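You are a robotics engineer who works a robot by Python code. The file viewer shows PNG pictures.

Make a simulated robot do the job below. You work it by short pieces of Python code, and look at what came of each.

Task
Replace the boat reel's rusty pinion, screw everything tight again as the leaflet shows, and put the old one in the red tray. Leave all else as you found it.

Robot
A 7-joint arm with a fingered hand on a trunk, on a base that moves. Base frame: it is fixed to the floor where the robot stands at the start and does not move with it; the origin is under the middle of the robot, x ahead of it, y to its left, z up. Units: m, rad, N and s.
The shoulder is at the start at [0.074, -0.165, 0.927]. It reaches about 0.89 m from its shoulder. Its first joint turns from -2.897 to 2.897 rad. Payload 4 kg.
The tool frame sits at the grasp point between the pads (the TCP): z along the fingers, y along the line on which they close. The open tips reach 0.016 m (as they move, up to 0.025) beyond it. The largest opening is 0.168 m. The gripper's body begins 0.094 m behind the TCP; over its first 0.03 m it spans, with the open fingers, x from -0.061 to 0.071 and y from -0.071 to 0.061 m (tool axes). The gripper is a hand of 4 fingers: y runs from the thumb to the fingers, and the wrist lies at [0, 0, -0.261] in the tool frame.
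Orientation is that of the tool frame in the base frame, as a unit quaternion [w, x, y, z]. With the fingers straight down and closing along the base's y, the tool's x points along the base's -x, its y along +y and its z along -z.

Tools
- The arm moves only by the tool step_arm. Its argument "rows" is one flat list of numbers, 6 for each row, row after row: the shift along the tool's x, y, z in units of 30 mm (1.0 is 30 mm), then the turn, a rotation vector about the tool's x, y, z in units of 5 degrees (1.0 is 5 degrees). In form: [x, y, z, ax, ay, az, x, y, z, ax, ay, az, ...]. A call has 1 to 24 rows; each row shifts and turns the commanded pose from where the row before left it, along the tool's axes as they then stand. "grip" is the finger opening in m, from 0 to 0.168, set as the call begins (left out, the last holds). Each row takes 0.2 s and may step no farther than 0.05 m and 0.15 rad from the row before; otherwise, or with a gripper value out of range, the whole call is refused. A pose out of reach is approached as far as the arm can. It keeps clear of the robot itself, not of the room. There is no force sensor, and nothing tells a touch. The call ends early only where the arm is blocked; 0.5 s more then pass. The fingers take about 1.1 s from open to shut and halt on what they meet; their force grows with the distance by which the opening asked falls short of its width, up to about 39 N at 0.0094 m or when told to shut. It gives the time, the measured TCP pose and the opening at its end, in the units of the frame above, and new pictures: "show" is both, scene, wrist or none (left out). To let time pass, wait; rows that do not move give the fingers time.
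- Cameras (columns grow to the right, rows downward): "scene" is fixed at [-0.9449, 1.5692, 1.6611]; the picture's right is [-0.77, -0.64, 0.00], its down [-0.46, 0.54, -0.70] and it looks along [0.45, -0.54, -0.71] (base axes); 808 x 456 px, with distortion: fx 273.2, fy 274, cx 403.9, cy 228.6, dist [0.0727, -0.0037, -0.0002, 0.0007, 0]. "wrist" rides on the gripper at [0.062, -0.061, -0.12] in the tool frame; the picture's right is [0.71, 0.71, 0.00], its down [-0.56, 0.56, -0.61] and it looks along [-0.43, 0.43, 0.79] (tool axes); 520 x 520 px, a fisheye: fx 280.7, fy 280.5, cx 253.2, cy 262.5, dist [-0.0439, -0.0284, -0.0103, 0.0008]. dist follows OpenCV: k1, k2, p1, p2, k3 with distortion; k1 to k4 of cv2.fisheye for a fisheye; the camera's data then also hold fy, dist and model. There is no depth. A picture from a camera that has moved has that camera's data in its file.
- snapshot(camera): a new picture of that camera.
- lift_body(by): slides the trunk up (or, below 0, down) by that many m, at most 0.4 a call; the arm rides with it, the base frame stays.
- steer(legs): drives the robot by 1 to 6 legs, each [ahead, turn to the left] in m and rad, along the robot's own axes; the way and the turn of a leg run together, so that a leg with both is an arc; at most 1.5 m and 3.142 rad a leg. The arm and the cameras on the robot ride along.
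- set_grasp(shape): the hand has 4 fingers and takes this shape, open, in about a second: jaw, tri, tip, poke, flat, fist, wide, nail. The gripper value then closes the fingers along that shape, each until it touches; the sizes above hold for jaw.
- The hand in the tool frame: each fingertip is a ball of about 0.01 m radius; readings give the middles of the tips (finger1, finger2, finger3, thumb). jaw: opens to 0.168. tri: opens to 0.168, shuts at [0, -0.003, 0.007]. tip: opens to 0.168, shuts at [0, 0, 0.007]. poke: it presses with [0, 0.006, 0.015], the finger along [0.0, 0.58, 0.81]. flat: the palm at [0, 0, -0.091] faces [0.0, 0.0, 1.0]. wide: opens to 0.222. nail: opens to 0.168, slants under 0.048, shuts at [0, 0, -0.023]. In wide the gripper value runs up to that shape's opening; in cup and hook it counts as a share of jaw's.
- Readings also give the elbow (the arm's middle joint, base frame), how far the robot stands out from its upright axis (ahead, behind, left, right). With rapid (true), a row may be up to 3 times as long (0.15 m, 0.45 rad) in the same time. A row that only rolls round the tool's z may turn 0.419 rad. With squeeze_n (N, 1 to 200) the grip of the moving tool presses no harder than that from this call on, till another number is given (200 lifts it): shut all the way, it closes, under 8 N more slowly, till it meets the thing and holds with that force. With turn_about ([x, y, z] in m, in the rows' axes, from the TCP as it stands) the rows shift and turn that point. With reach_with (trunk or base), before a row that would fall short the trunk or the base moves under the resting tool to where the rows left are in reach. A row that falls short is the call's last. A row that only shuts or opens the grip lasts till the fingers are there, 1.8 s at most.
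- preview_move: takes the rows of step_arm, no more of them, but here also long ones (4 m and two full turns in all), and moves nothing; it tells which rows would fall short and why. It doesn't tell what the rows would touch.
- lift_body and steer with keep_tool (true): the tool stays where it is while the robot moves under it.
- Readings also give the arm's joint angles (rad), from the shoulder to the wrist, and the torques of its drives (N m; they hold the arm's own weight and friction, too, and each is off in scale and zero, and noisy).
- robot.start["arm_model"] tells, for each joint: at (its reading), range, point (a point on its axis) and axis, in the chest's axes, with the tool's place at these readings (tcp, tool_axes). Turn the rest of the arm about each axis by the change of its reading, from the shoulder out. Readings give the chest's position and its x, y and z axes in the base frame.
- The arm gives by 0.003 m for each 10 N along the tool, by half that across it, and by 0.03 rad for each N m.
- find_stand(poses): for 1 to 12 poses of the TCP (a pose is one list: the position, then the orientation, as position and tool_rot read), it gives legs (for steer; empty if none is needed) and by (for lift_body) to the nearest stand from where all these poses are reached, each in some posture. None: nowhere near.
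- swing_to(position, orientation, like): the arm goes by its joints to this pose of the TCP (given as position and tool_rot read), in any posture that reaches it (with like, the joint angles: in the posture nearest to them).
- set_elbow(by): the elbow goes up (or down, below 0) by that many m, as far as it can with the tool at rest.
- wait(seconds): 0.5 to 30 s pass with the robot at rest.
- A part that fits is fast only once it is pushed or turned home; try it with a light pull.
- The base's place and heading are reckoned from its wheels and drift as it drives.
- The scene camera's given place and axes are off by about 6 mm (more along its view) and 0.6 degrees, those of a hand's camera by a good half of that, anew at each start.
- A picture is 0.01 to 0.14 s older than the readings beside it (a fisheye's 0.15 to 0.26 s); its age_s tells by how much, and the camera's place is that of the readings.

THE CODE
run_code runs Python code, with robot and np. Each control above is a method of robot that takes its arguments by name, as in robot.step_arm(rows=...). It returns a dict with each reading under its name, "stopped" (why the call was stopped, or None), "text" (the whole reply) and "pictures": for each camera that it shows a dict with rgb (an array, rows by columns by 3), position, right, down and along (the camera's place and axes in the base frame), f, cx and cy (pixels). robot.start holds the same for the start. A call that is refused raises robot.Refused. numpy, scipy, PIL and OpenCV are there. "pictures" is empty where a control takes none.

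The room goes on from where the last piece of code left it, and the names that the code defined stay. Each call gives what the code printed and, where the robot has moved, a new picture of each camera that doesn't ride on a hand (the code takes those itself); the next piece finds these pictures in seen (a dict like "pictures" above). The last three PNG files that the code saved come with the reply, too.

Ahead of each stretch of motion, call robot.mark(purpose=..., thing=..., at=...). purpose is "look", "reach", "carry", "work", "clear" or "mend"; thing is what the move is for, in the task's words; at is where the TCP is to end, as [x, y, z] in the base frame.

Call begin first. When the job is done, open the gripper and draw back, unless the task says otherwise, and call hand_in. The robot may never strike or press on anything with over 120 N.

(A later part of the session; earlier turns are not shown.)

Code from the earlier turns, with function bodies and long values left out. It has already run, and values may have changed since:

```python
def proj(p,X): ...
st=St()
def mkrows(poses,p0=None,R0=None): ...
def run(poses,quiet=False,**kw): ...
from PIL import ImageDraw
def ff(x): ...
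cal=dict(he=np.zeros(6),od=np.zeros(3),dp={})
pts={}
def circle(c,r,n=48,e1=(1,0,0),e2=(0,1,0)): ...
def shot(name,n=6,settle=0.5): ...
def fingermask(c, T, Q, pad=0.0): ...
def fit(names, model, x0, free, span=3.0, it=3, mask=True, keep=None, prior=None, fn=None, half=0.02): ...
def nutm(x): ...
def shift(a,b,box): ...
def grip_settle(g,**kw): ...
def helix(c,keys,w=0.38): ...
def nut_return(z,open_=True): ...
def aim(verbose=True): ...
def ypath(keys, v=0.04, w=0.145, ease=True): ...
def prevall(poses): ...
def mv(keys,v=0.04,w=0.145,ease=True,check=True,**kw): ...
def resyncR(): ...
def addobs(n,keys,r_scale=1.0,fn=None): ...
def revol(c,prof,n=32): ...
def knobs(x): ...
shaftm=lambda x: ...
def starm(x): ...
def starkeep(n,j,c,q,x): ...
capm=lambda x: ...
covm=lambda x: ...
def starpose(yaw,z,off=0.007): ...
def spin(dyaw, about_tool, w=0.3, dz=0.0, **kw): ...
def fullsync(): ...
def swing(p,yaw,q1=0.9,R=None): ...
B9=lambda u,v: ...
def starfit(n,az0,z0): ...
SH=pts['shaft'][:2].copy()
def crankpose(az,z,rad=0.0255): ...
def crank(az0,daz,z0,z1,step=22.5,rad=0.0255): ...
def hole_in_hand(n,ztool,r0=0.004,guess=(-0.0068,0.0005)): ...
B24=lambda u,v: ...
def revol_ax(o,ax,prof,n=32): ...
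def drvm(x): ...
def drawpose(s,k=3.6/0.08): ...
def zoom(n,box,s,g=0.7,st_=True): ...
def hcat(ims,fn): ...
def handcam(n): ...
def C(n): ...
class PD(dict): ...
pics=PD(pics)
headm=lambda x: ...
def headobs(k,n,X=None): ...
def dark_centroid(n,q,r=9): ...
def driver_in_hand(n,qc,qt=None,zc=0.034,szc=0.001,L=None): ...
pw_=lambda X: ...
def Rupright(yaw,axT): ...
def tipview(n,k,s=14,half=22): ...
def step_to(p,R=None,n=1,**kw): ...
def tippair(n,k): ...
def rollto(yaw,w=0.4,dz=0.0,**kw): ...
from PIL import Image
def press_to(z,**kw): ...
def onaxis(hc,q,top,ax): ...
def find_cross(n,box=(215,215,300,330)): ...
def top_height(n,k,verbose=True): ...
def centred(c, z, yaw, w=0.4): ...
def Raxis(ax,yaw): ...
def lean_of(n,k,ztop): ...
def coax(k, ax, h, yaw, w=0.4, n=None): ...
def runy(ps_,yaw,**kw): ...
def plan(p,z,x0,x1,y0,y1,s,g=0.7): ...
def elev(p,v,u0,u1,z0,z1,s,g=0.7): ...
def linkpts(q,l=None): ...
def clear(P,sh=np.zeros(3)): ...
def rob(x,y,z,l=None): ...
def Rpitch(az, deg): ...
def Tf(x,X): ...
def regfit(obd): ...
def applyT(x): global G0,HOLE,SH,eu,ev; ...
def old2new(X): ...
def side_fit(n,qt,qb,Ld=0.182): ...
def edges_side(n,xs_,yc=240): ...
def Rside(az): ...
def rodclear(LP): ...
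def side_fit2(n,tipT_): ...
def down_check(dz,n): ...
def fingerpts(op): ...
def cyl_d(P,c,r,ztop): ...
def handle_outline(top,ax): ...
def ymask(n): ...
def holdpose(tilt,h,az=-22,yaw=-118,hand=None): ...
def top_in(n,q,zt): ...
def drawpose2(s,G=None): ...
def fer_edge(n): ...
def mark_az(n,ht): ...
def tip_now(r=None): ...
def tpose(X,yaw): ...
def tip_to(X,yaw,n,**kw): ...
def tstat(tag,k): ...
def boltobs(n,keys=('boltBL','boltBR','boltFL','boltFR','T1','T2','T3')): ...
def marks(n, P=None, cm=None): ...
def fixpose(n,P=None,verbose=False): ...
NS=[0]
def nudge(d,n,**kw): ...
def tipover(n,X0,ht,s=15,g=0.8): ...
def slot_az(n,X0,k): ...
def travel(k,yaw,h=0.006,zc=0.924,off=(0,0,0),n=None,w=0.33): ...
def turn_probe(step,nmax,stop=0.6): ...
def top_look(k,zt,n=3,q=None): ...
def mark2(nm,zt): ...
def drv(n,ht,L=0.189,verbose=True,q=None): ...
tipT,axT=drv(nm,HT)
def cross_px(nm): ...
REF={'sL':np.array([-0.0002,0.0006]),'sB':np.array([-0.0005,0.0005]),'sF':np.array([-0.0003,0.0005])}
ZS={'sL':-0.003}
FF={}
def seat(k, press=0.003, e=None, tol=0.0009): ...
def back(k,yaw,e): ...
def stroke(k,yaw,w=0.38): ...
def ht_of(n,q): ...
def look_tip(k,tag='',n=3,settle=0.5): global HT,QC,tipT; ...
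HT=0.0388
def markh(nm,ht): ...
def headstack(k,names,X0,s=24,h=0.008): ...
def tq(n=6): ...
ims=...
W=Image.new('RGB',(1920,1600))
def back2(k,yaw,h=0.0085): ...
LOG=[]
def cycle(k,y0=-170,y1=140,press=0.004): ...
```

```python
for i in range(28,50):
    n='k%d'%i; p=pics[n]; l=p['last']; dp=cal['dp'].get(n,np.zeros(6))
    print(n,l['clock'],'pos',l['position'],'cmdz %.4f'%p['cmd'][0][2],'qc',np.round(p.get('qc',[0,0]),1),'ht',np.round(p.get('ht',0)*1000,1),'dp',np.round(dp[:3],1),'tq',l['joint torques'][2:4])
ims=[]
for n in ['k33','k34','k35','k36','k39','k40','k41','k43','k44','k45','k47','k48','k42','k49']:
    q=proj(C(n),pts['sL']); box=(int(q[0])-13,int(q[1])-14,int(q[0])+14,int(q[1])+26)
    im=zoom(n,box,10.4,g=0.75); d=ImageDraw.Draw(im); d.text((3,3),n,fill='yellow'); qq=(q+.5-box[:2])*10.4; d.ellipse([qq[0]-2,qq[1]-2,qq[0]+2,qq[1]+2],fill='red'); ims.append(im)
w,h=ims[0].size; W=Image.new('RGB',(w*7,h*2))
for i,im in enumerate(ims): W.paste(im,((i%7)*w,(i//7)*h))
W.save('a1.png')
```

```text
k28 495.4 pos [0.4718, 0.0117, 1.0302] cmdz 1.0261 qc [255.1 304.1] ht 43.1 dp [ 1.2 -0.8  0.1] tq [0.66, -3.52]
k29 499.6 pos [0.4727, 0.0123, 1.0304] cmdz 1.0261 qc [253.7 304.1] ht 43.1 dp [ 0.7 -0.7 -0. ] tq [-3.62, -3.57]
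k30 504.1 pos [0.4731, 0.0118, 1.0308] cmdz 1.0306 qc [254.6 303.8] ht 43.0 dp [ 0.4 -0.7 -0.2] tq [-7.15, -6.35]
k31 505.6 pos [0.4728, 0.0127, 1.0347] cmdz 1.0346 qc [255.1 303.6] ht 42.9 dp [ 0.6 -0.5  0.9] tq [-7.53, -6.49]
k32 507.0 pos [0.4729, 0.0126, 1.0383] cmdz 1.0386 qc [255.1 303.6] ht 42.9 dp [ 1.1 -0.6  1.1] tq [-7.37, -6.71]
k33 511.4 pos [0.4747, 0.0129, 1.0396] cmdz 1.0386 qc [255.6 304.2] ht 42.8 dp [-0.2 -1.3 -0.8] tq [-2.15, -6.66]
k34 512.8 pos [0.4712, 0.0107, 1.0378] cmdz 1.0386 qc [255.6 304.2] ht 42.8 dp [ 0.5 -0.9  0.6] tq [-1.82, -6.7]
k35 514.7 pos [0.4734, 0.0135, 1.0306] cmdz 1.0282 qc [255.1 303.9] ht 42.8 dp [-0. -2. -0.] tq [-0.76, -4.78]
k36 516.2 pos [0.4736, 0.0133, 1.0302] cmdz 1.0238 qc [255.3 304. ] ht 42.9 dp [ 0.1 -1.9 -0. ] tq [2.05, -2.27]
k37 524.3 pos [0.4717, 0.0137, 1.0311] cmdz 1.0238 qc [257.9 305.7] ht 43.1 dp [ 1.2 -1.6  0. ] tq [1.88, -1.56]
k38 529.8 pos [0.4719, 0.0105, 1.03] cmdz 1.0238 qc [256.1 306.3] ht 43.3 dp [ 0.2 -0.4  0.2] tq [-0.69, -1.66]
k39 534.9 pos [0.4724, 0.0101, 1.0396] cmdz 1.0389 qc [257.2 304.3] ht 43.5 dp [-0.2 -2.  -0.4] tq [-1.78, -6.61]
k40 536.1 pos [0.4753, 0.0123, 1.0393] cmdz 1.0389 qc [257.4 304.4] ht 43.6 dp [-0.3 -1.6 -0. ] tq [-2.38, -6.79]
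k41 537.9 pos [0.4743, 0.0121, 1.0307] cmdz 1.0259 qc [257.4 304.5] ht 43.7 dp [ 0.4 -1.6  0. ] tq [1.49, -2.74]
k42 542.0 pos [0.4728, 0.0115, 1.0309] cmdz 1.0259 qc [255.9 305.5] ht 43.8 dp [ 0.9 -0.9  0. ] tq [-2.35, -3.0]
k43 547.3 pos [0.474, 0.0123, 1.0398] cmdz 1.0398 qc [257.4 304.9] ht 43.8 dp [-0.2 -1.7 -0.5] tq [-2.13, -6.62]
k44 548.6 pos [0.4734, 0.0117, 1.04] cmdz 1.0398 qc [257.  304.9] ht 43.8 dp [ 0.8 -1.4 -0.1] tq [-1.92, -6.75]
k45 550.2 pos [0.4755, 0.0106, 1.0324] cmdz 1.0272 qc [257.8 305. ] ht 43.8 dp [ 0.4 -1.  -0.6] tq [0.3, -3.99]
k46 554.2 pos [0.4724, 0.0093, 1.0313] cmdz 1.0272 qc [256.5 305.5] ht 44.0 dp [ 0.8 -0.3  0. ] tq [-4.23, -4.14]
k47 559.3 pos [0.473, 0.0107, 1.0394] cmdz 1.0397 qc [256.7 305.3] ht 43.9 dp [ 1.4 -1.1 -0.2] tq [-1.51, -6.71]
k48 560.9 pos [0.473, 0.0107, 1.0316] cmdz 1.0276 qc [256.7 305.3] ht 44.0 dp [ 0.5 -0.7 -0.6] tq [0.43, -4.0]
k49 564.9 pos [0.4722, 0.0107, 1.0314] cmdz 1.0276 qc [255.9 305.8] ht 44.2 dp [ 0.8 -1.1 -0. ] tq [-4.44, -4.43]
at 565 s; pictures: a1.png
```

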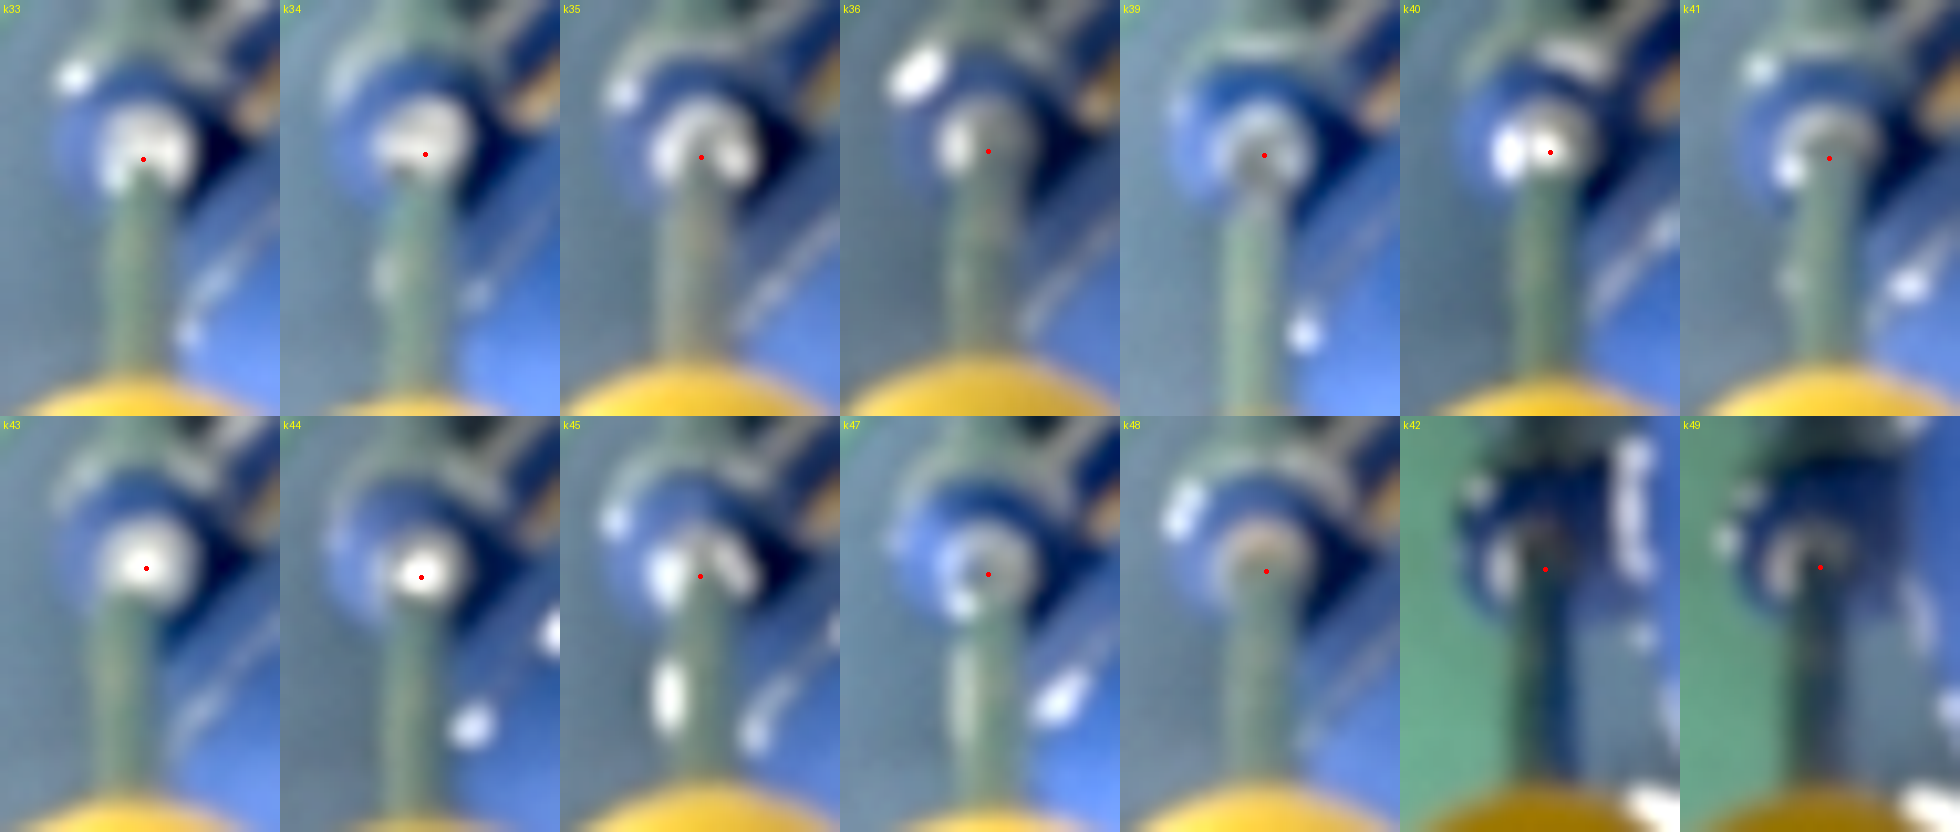

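```python
ZS['sL']=-0.0001
robot.mark(purpose='work',thing='left cover screw',at=[0.4727,0.0123,1.032])
for i in range(2):
    if cycle('sL') is None: break
print(LOG)
```

```text
k50 hover t569.9 y-170 tip[-1.5  0.5  7. ] cmd[-1.9  1.9  8.3] m5 ih[-1.6 -0.5] ht43.9 x[257.1 305. ] mk26 r[21 20 20 21] tq7 -0.01
k51 seat t571.5 y-170 tip[-0.1  0.3 -0.5] cmd[-1.   2.1 -2.8] m5 ih[-2.  -0.4] ht44.0 x[257.3 305. ] mk26 r[21 20 20 21] tq7 0.01
k52 end t575.7 y140 tip[-0.7  0.1  0. ] cmd[-1.4  2.3 -2.6] m2 ih[-2.5 -0.3] ht44.4 x[257.4 305.4] mk-25 r[21 20 20 21] tq7 0.01
k53 hover t581.3 y-170 tip[-0.6  0.1  7.5] cmd[-1.2  2.4  8.4] m5 ih[-1.9 -0.5] ht44.0 x[257.2 305.1] mk26 r[21 20 20 21] tq7 0.01
k54 seat t583.2 y-170 tip[-0.3  0.4 -0.6] cmd[-0.9  2.8 -3.1] m5 ih[-2.1 -0.3] ht44.1 x[257.3 305.1] mk26 r[21 20 20 21] tq7 -0.01
k55 end t587.5 y140 tip[-0.1  0.5 -0.4] cmd[-1.2  2.3 -3. ] m2 ih[-1.9  0.6] ht44.4 x[256.4 305.4] mk-25 r[21 20 20 21] tq7 -0.01
[('sL', np.float64(-0.7), np.float64(-0.4)), ('sL', np.float64(-0.4), np.float64(-0.3)), ('sL', np.float64(-0.7), np.float64(-0.2)), ('sL', np.float64(-0.5), np.float64(0.0)), ('sL', np.float64(-0.6), np.float64(-0.4))]
at 587 s; pictures: scene
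```

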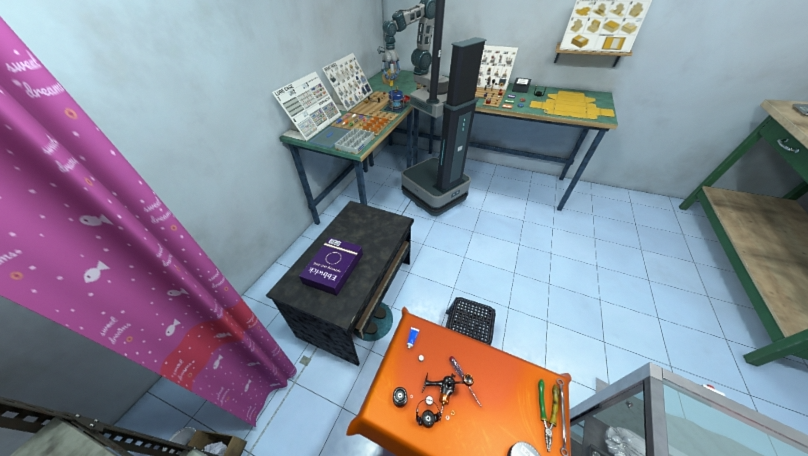

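```python
print(pts['sF'],pts['sL'],pts['sB'],tipT,FF)
X=np.array(pts['sF'])+[0,0,0.007]
ps=[(st.p+[0,0,0.03],st.R),tpose(X+[0,0,0.03],60),tpose(X,-20),tpose(X,-100),tpose(X,-160),tpose(X,-175),tpose(X,-190),tpose(X,-205)]
print(robot.preview_move(rows=mkrows(ps))['text'][:700])
ps=[(st.p+[0,0,0.03],st.R),tpose(X+[0,0,0.03],60),tpose(X,80),tpose(X,90),tpose(X,100),tpose(X,110),tpose(X,120),tpose(X,130),tpose(X,140)]
print(robot.preview_move(rows=mkrows(ps))['text'][:700])
```

```text
[ 0.4464 -0.091   0.8862] [0.4731 0.0094 0.8866] [ 0.5527 -0.0572  0.8862] [-0.002   0.0002  0.1448] {'sL': array([0.0029, 0.0009])}
every row is in reach
fingertips at the last pose, as now bent (base frame): [[0.466, -0.101, 1.035], [0.439, -0.11, 1.035], [0.43, -0.083, 1.034], [0.457, -0.073, 1.034]]
every row is in reach
fingertips at the last pose, as now bent (base frame): [[0.463, -0.105, 1.035], [0.434, -0.108, 1.035], [0.432, -0.079, 1.034], [0.461, -0.076, 1.034]]
at 587 s; pictures: scene
```

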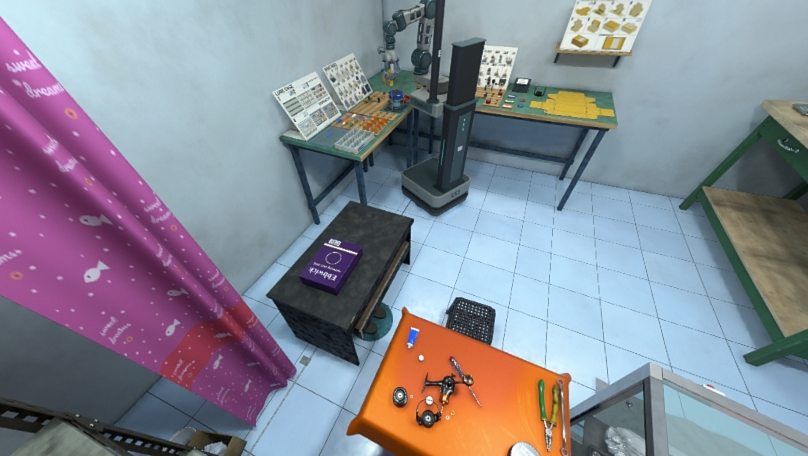

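```python
robot.mark(purpose='reach',thing='front cover screw',at=[0.4464,-0.091,1.038])
nudge([0,0,0.006],2)
r=travel('sF',-185,h=0.0055,off=(-0.001,0.002,0)); print(r['joint angles'])
ZS['sF']=-0.0025; REF['sF']=np.array([-0.0001,0.0005])
e=look_tip('sF','hover')
n='k%d'%NS[0]; hcat([tipover(n,pts['sF'],HT),Image.fromarray(pics[n]['rgb'].astype(np.uint8)).resize((690,690),Image.LANCZOS)],'a1.png')
```

```text
[0.483, -1.864, -0.272, 2.199, 0.0, 1.218, 2.859]
k56 hover t593.7 y-185 tip[-1.8  1.3  5.5] cmd[-1.   2.5  5.5] m4 ih[-2.1 -0.6] ht44.3 x[257.4 305.1] mk11 r[21 20 20 21] tq7 -0.01
at 594 s; pictures: scene, a1.png
```

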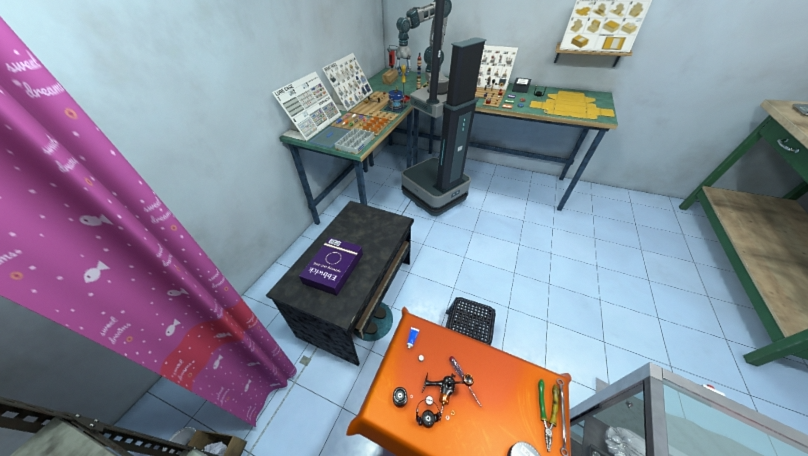

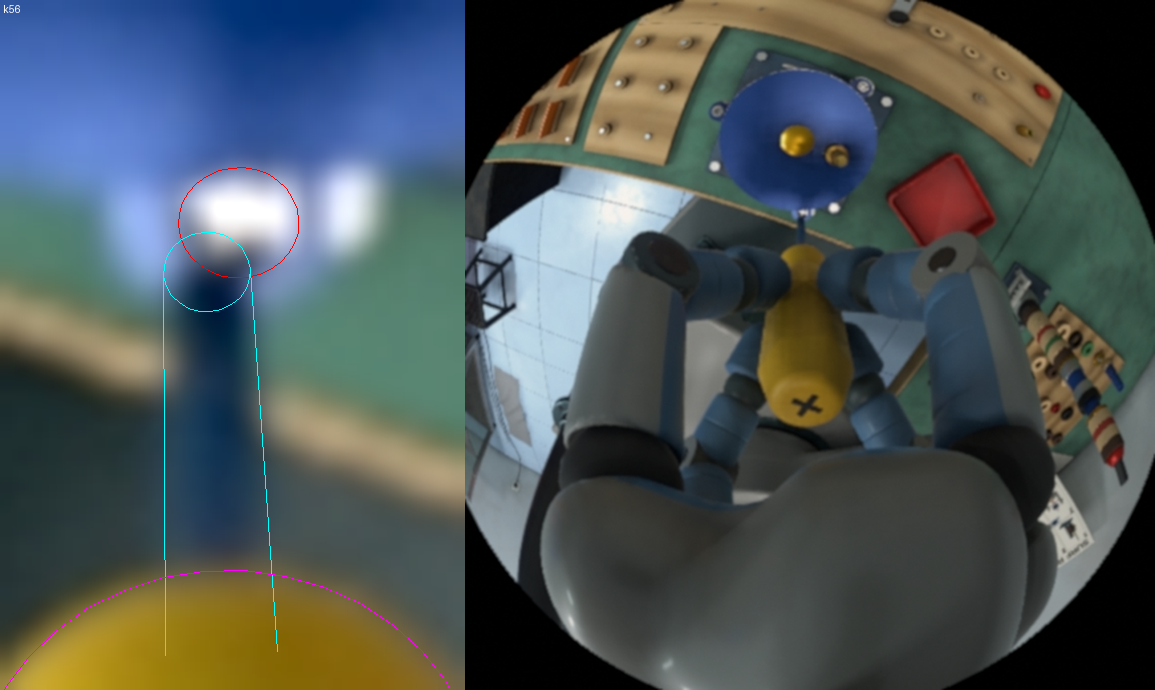

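```python
robot.mark(purpose='work',thing='front cover screw',at=[0.4464,-0.091,1.028])
e=seat('sF',press=0.004,e=e)
if e is not None:
    turn_probe(3,4,stop=2); turn_probe(12,4,stop=2)
    e=look_tip('sF','turned')
hcat([tipover('k%d'%i,pts['sF'],HT) for i in range(NS[0]-2,NS[0]+1)],'a1.png')
```

```text
k57 hover2 t595.0 y-185 tip[-0.4  0.1  6.3] cmd[0.5 2.  5.6] m4 ih[-2.1 -0.6] ht44.3 x[257.4 305.1] mk11 r[21 20 20 21] tq7 -0.02
k58 seat t596.7 y-185 tip[ 0.4  1.  -3.7] cmd[ 0.9  2.1 -7.3] m4 ih[-1.8 -0.1] ht44.3 x[256.8 305.6] mk11 r[21 20 20 21] tq7 0.02
-182 z 1.0274 rz -0.52 tq7 0.01 tq1 [-0.55, 0.9] tq4 -3.98 twist 1.1
-179 z 1.0287 rz -0.54 tq7 -0.02 tq1 [0.55, -0.27] tq4 -3.96 twist 0.1
-176 z 1.0287 rz -0.56 tq7 -0.04 tq1 [-0.38, -0.44] tq4 -4.17 twist 0.4
-173 z 1.027 rz -0.58 tq7 -0.03 tq1 [0.29, -0.26] tq4 -3.72 twist 0.4
-161 z 1.0271 rz -0.36 tq7 -0.01 tq1 [0.08, 0.58] tq4 -4.31 twist 0.2
-149 z 1.0279 rz -0.51 tq7 -0.03 tq1 [0.13, -0.24] tq4 -3.93 twist 0.2
-137 z 1.028 rz -0.44 tq7 -0.03 tq1 [-0.56, 0.16] tq4 -4.37 twist 0.2
-125 z 1.0262 rz -0.49 tq7 0.0 tq1 [0.68, 0.77] tq4 -3.92 twist 0.5
k59 turned t603.8 y-125 tip[-0.4  0.7 -3.1] cmd[-0.3  1.6 -7. ] m5 ih[-3.7 -1.5] ht44.7 x[259.3 305.6] mk-19 r[21 20 20 21] tq7 0.0
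at 604 s; pictures: scene, a1.png
```

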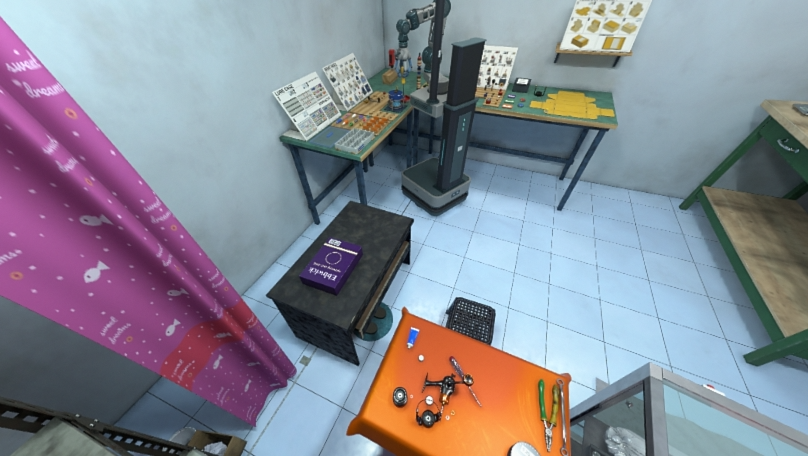

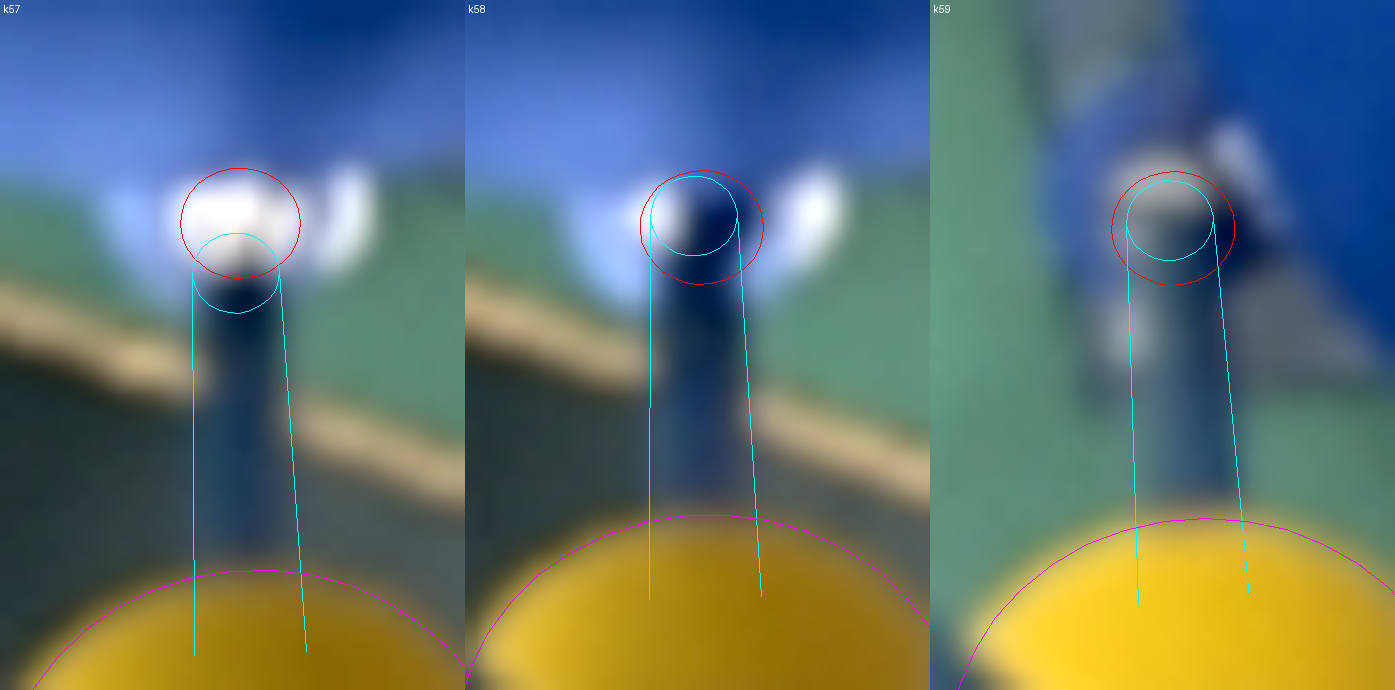

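```python
ZS['sF']=-0.0033
r=stroke('sF',125); print(r['joint angles']); e=look_tip('sF','end'); ZS['sF']=-0.0029
def cycle(k,y0=-170,y1=140,press=0.004,gain=0.0005):
    back2(k,y0); e=seat(k,press=press)
    if e is None: return None
    r=stroke(k,y1); e2=look_tip(k,'end'); ZS[k]=0.5*(ZS[k]+gain)+0.25*(e[2]+gain)+0.25*e2[2]; LOG.append((k,float(round(e[2]*1000,1)),float(round(e2[2]*1000,1)))); return e2
for i in range(3):
    if cycle('sF',-183,125) is None: break
print(LOG[5:],ZS)
```

```text
[0.197, -1.611, -0.475, 2.386, 0.007, 1.229, -2.517]
k60 end t607.3 y125 tip[ 0.1  0.2 -3.4] cmd[-0.3  1.5 -7.2] m3 ih[-2.7 -0.9] ht44.1 x[259.  305.8] mk-39 r[20 20 20 21] tq7 -0.02
k61 hover t612.3 y-183 tip[ 0.1 -0.9  6.2] cmd[0.  1.4 5.4] m4 ih[-2.3 -0.9] ht43.9 x[257.7 305.5] mk13 r[20 20 20 21] tq7 -0.04
k62 seat t613.9 y-183 tip[ 0.5  1.  -3.2] cmd[-0.2  2.6 -7.7] m4 ih[-2.7 -0.8] ht44.1 x[257.7 305.7] mk12 r[20 20 20 21] tq7 0.01
k63 end t618.0 y125 tip[ 0.2  0.5 -2.4] cmd[-0.1  2.2 -7.5] m3 ih[-1.9 -0.7] ht44.5 x[257.9 306.8] mk-39 r[20 20 20 21] tq7 0.0
k64 hover t623.1 y-183 tip[-0.   0.3  7.3] cmd[-0.2  2.8  6. ] m4 ih[-2.5 -1.8] ht44.2 x[258.5 306.4] mk12 r[20 20 20 21] tq7 -0.06
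k65 seat t624.6 y-183 tip[ 0.6  1.1 -2.7] cmd[-0.2  2.7 -7.7] m4 ih[-2.3 -0.9] ht44.4 x[257.6 306.6] mk12 r[20 20 20 21] tq7 -0.01
k66 end t628.7 y125 tip[ 0.2  0.4 -1.4] cmd[-0.1  2.4 -7.6] m3 ih[-1.7 -0.9] ht44.8 x[257.9 307.5] mk-39 r[20 20 20 21] tq7 0.01
k67 hover t634.0 y-183 tip[-0.8 -1.9  6.9] cmd[-0.2  1.6  6.4] m4 ih[-2.   0.3] ht44.1 x[256.3 305.6] mk12 r[20 20 20 21] tq7 0.0
k68 hover2 t635.2 y-183 tip[0.7 0.7 7.1] cmd[0.4 3.6 6.3] m4 ih[-2.   0.2] ht44.1 x[256.3 305.6] mk12 r[20 20 20 21] tq7 0.0
k69 seat t636.7 y-183 tip[ 0.7  1.2 -2. ] cmd[ 0.1  3.2 -6.6] m4 ih[-1.3  0.3] ht44.4 x[255.7 306.4] mk12 r[20 20 20 21] tq7 -0.02
k70 end t640.7 y125 tip[ 0.4  0.5 -1.1] cmd[ 0.4  2.1 -6.3] m3 ih[0.3 0.9] ht44.9 x[254.8 307.8] mk-40 r[20 20 20 21] tq7 0.01
[('sF', -3.2, -2.4), ('sF', -2.7, -1.4), ('sF', -2.0, -1.1)] {'sL': np.float64(-0.00022482953887062728), 'sF': np.float64(-0.00135301076032344)}
at 641 s; pictures: scene
```

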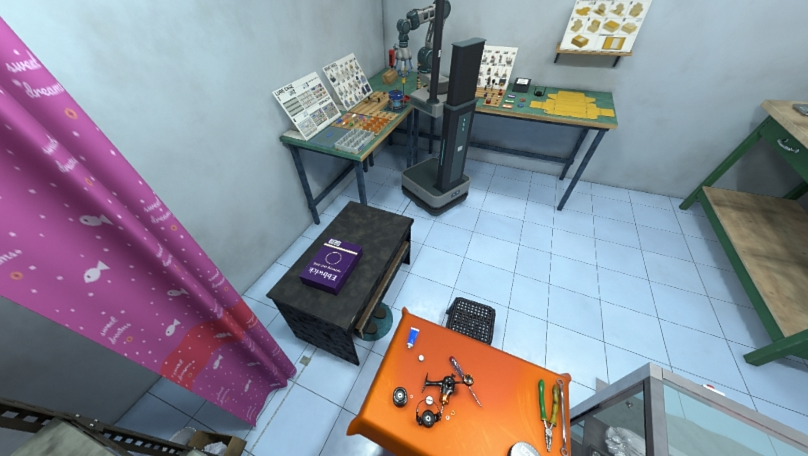

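```python
for i in range(3):
    if cycle('sF',-183,125,press=0.003) is None: break
print(LOG[5:],ZS)
```

```text
k71 hover t645.7 y-183 tip[ 1.   2.3 10.5] cmd[ 0.7  3.  10.1] m4 ih[-0.1 -0.9] ht47.5 x[255.5 314.2] mk12 r[20 20 20 21] tq7 -0.06
k72 hover2 t647.1 y-183 tip[ 0.3  0.2 11.2] cmd[-0.2  1.7 10.1] m4 ih[-0.2 -0.9] ht47.5 x[255.7 314.2] mk12 r[20 20 20 21] tq7 0.0
k73 seat t649.0 y-183 tip[ 0.5  1.3 -1.4] cmd[-0.3  1.9 -5.1] m4 ih[ 0.2 -0.6] ht48.4 x[255.  314.7] mk12 r[20 19 20 21] tq7 0.02
k74 end t653.2 y125 tip[ 0.2  0.5 -1. ] cmd[-0.2  1.8 -5.1] m3 ih[ 0.3 -0.6] ht47.8 x[256.1 315. ] mk-40 r[20 20 20 21] tq7 0.01
k75 hover t658.6 y-183 tip[-0.7 -0.4  8.7] cmd[-0.5  2.   7.5] m4 ih[-0.3 -0.9] ht47.5 x[256.  314.2] mk12 r[20 20 20 21] tq7 0.0
k76 seat t660.5 y-183 tip[-1.6  1.1  1. ] cmd[-0.6  2.2 -4.8] m4 ih[-1.   0.3] ht48.4 x[255.4 314. ] mk12 r[20 19 20 21] tq7 -0.01
   missed
k77 hover t662.0 y-183 tip[-2.   0.2  4.1] cmd[-0.7  2.6  3.3] m4 ih[-0.9 -0.9] ht47.4 x[256.2 313.9] mk12 r[20 21 20 21] tq7 -0.01
k78 hover2 t663.4 y-183 tip[0.8 0.8 4.5] cmd[1.  3.  3.2] m4 ih[-0.7 -0.9] ht47.4 x[256.2 313.9] mk12 r[20 21 20 21] tq7 0.0
k79 seat t665.3 y-183 tip[ 0.3  1.2 -1. ] cmd[ 0.5  2.4 -5.3] m4 ih[-0.3 -0.2] ht47.6 x[255.6 314.3] mk12 r[20 21 20 21] tq7 0.02
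k80 end t669.8 y125 tip[ 0.3  0.9 -0.9] cmd[-0.1  2.6 -5.2] m3 ih[-1.4  0.2] ht47.8 x[256.9 313.9] mk-40 r[20 21 20 21] tq7 0.0
k81 hover t675.4 y-183 tip[0.1 2.2 8.1] cmd[-0.1  3.2  7.9] m4 ih[-1.  -1.1] ht47.5 x[256.8 314.1] mk12 r[20 21 20 21] tq7 0.0
k82 hover2 t676.8 y-183 tip[ 0.  -0.1  8.9] cmd[-0.2  2.   7.8] m4 ih[-1.  -1.1] ht47.5 x[256.8 314. ] mk12 r[20 21 20 21] tq7 -0.01
k83 seat t678.7 y-183 tip[ 1.   0.9 -1.2] cmd[-0.3  2.3 -4.5] m4 ih[-0.8 -0.4] ht47.7 x[256.  314.3] mk12 r[20 21 20 21] tq7 0.0
k84 end t682.9 y125 tip[ 0.3  0.8 -1.4] cmd[-0.2  2.  -4.4] m3 ih[-0.5 -0.4] ht47.8 x[256.9 314.7] mk-39 r[20 21 20 21] tq7 -0.01
[('sF', -3.2, -2.4), ('sF', -2.7, -1.4), ('sF', -2.0, -1.1), ('sF', -1.4, -1.0), ('sF', -1.0, -0.9), ('sF', -1.2, -1.4)] {'sL': np.float64(-0.00022482953887062728), 'sF': np.float64(-0.0005393875268066301)}
at 683 s; pictures: scene
```

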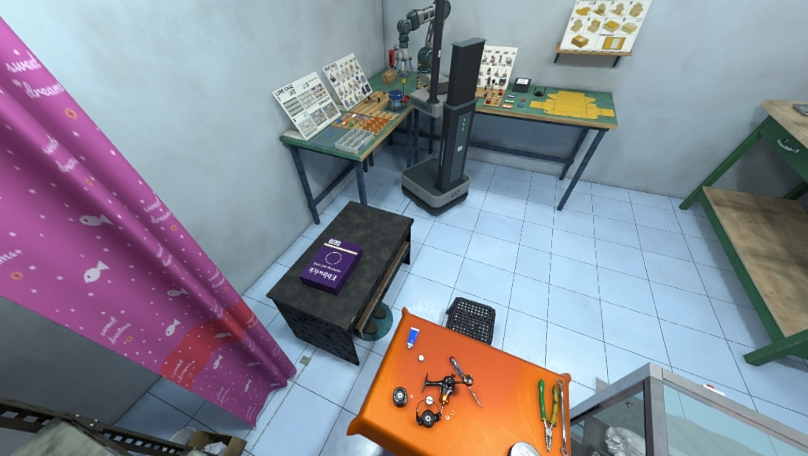

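```python
ims=[]
for n,k in [('k57','sF'),('k61','sF'),('k67','sF'),('k68','sF'),('k71','sF'),('k72','sF'),('k75','sF'),('k76','sF'),('k81','sF'),('k82','sF'),('k56','sL'),('k60','sL'),('k84','sL'),('k59','sL')]:
    q=proj(C(n),pts[k]); box=(int(q[0])-13,int(q[1])-14,int(q[0])+14,int(q[1])+26)
    im=zoom(n,box,10.4,g=0.75); d=ImageDraw.Draw(im); d.text((3,3),n+k,fill='yellow'); qq=(q+.5-box[:2])*10.4; d.ellipse([qq[0]-2,qq[1]-2,qq[0]+2,qq[1]+2],fill='red'); ims.append(im)
w,h=ims[0].size; W=Image.new('RGB',(w*7,h*2))
for i,im in enumerate(ims): W.paste(im,((i%7)*w,(i//7)*h))
W.save('a1.png')
Image.fromarray(pics['k84']['rgb'].astype(np.uint8)).resize((1300,1300),Image.LANCZOS).save('a2.png')
```

```text
at 683 s; pictures: a1.png, a2.png
```

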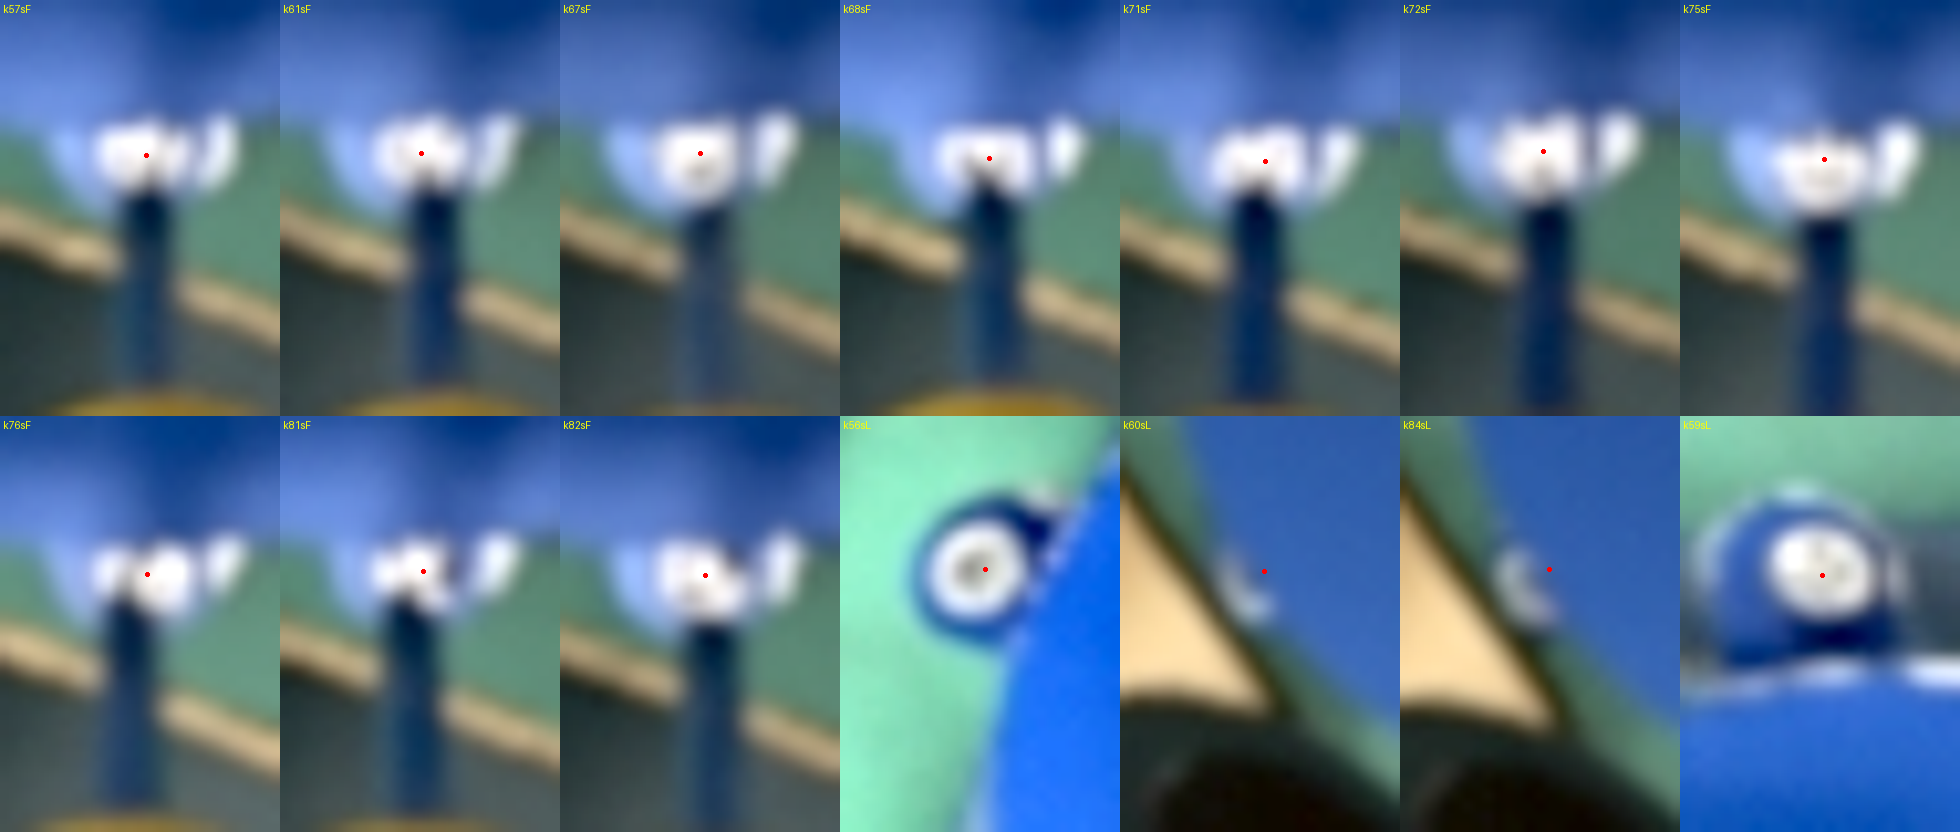

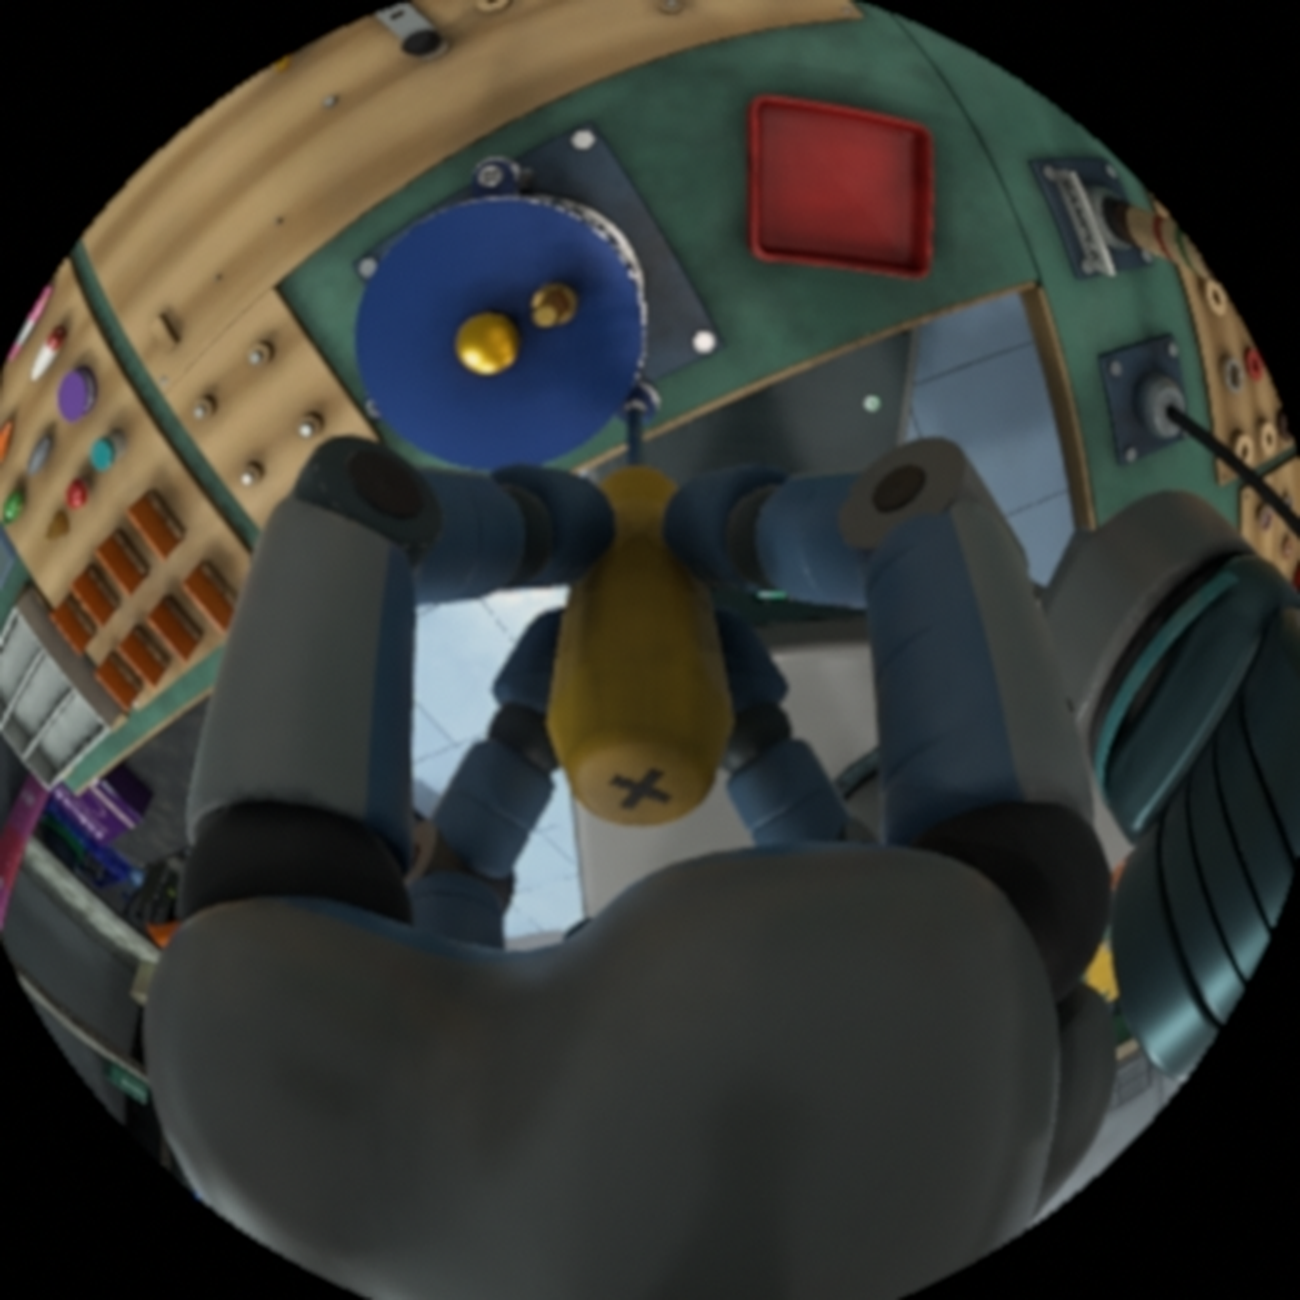

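```python
def lift_out(k,h=0.0085):
    aim(False); z=(st.p+st.R@tipT-pts[k])[2]; p0=st.p.copy(); Z=ZS[k]
    zs=[max(z,(z+Z)/2),Z+0.0002,Z+0.0018,Z+0.0038,Z+h]
    return run([(p0+[0,0,x-z],st.R) for x in zs],quiet=True)
ZS['sF']=-0.001
robot.mark(purpose='reach',thing='back cover screw',at=[0.5527,-0.0572,1.034])
lift_out('sF',0.012); e=look_tip('sF','out')
n='k%d'%NS[0]; hcat([tipover('k84',pts['sF'],HT),tipover(n,pts['sF'],HT)],'a1.png')
# line from sF to sB against the drive shaft
a,b=np.array(pts['sF'][:2]),np.array(pts['sB'][:2]); t=(SH[:2]-a)@(b-a)/((b-a)@(b-a)); print('shaft off the line',np.linalg.norm(a+t*(b-a)-SH[:2]))
```

```text
k85 out t685.0 y125 tip[ 0.9 -0.2 10.8] cmd[-0.3  2.4 11. ] m3 ih[-1.3 -0.8] ht47.6 x[257.5 314. ] mk-39 r[20 21 20 21] tq7 0.01
shaft off the line 8.826636492928616e-05
at 685 s; pictures: scene, a1.png
```

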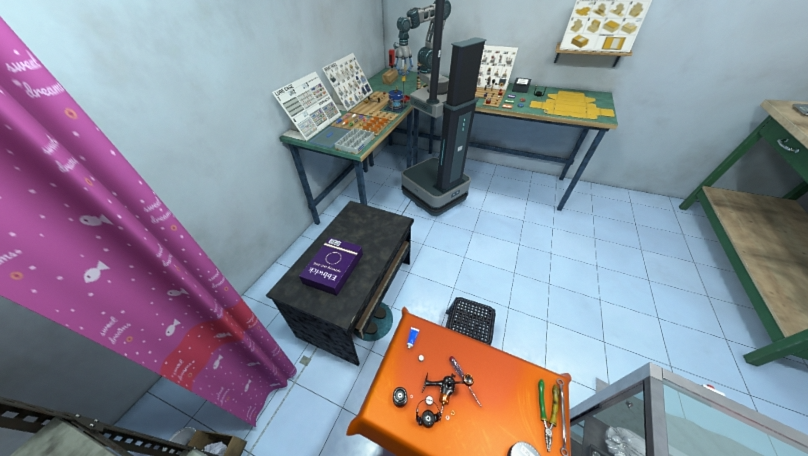

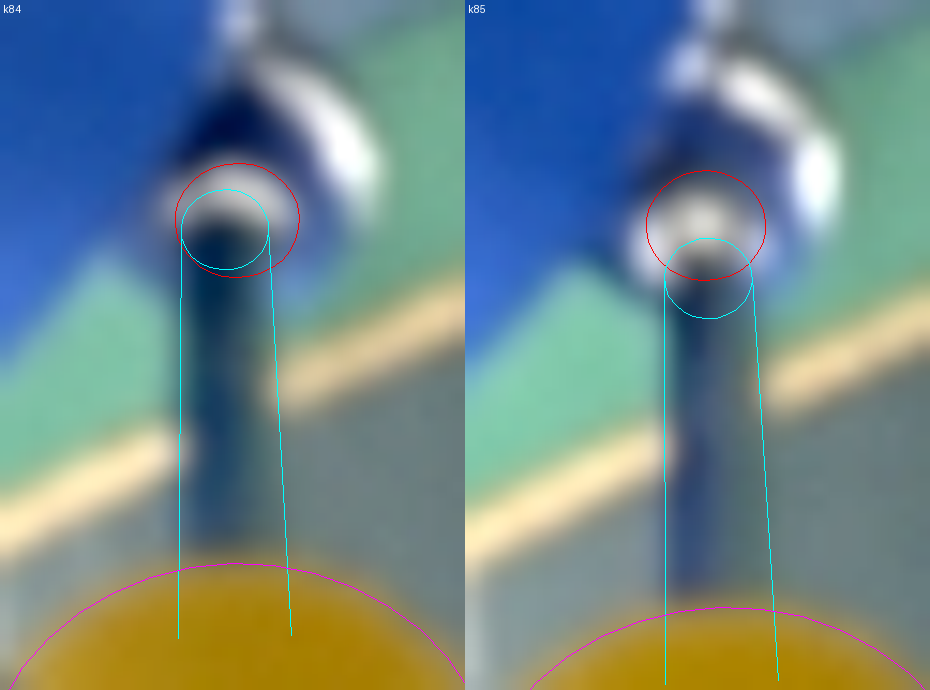

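```python
ims=[]
for j in range(3):
    shot('t%d'%j,n=4,settle=0); cal['dp']['t%d'%j]=cal['dp']['k85']
for n in ['k60','k63','k70','k84','k85','t0','t1','t2']:
    q=proj(C(n),pts['sF']); box=(int(q[0])-12,int(q[1])-14,int(q[0])+13,int(q[1])+20)
    im=zoom(n,box,19,g=0.75); d=ImageDraw.Draw(im); d.text((3,3),n,fill='yellow'); to=lambda P:[tuple(x) for x in (proj(C(n),P)+.5-box[:2])*19-.5]
    d.line(to(circle(np.array(pts['sF'])+[0,0,0.0027],0.004,30)),fill='red'); d.line(to(circle(np.array(pts['sF'])+[0,0,-0.003],0.008,30)),fill='lime'); ims.append(im)
w,h=ims[0].size; W=Image.new('RGB',(w*4,h*2))
for i,im in enumerate(ims): W.paste(im,((i%4)*w,(i//4)*h))
W.save('a1.png')
```

```text
at 685 s; pictures: a1.png
```

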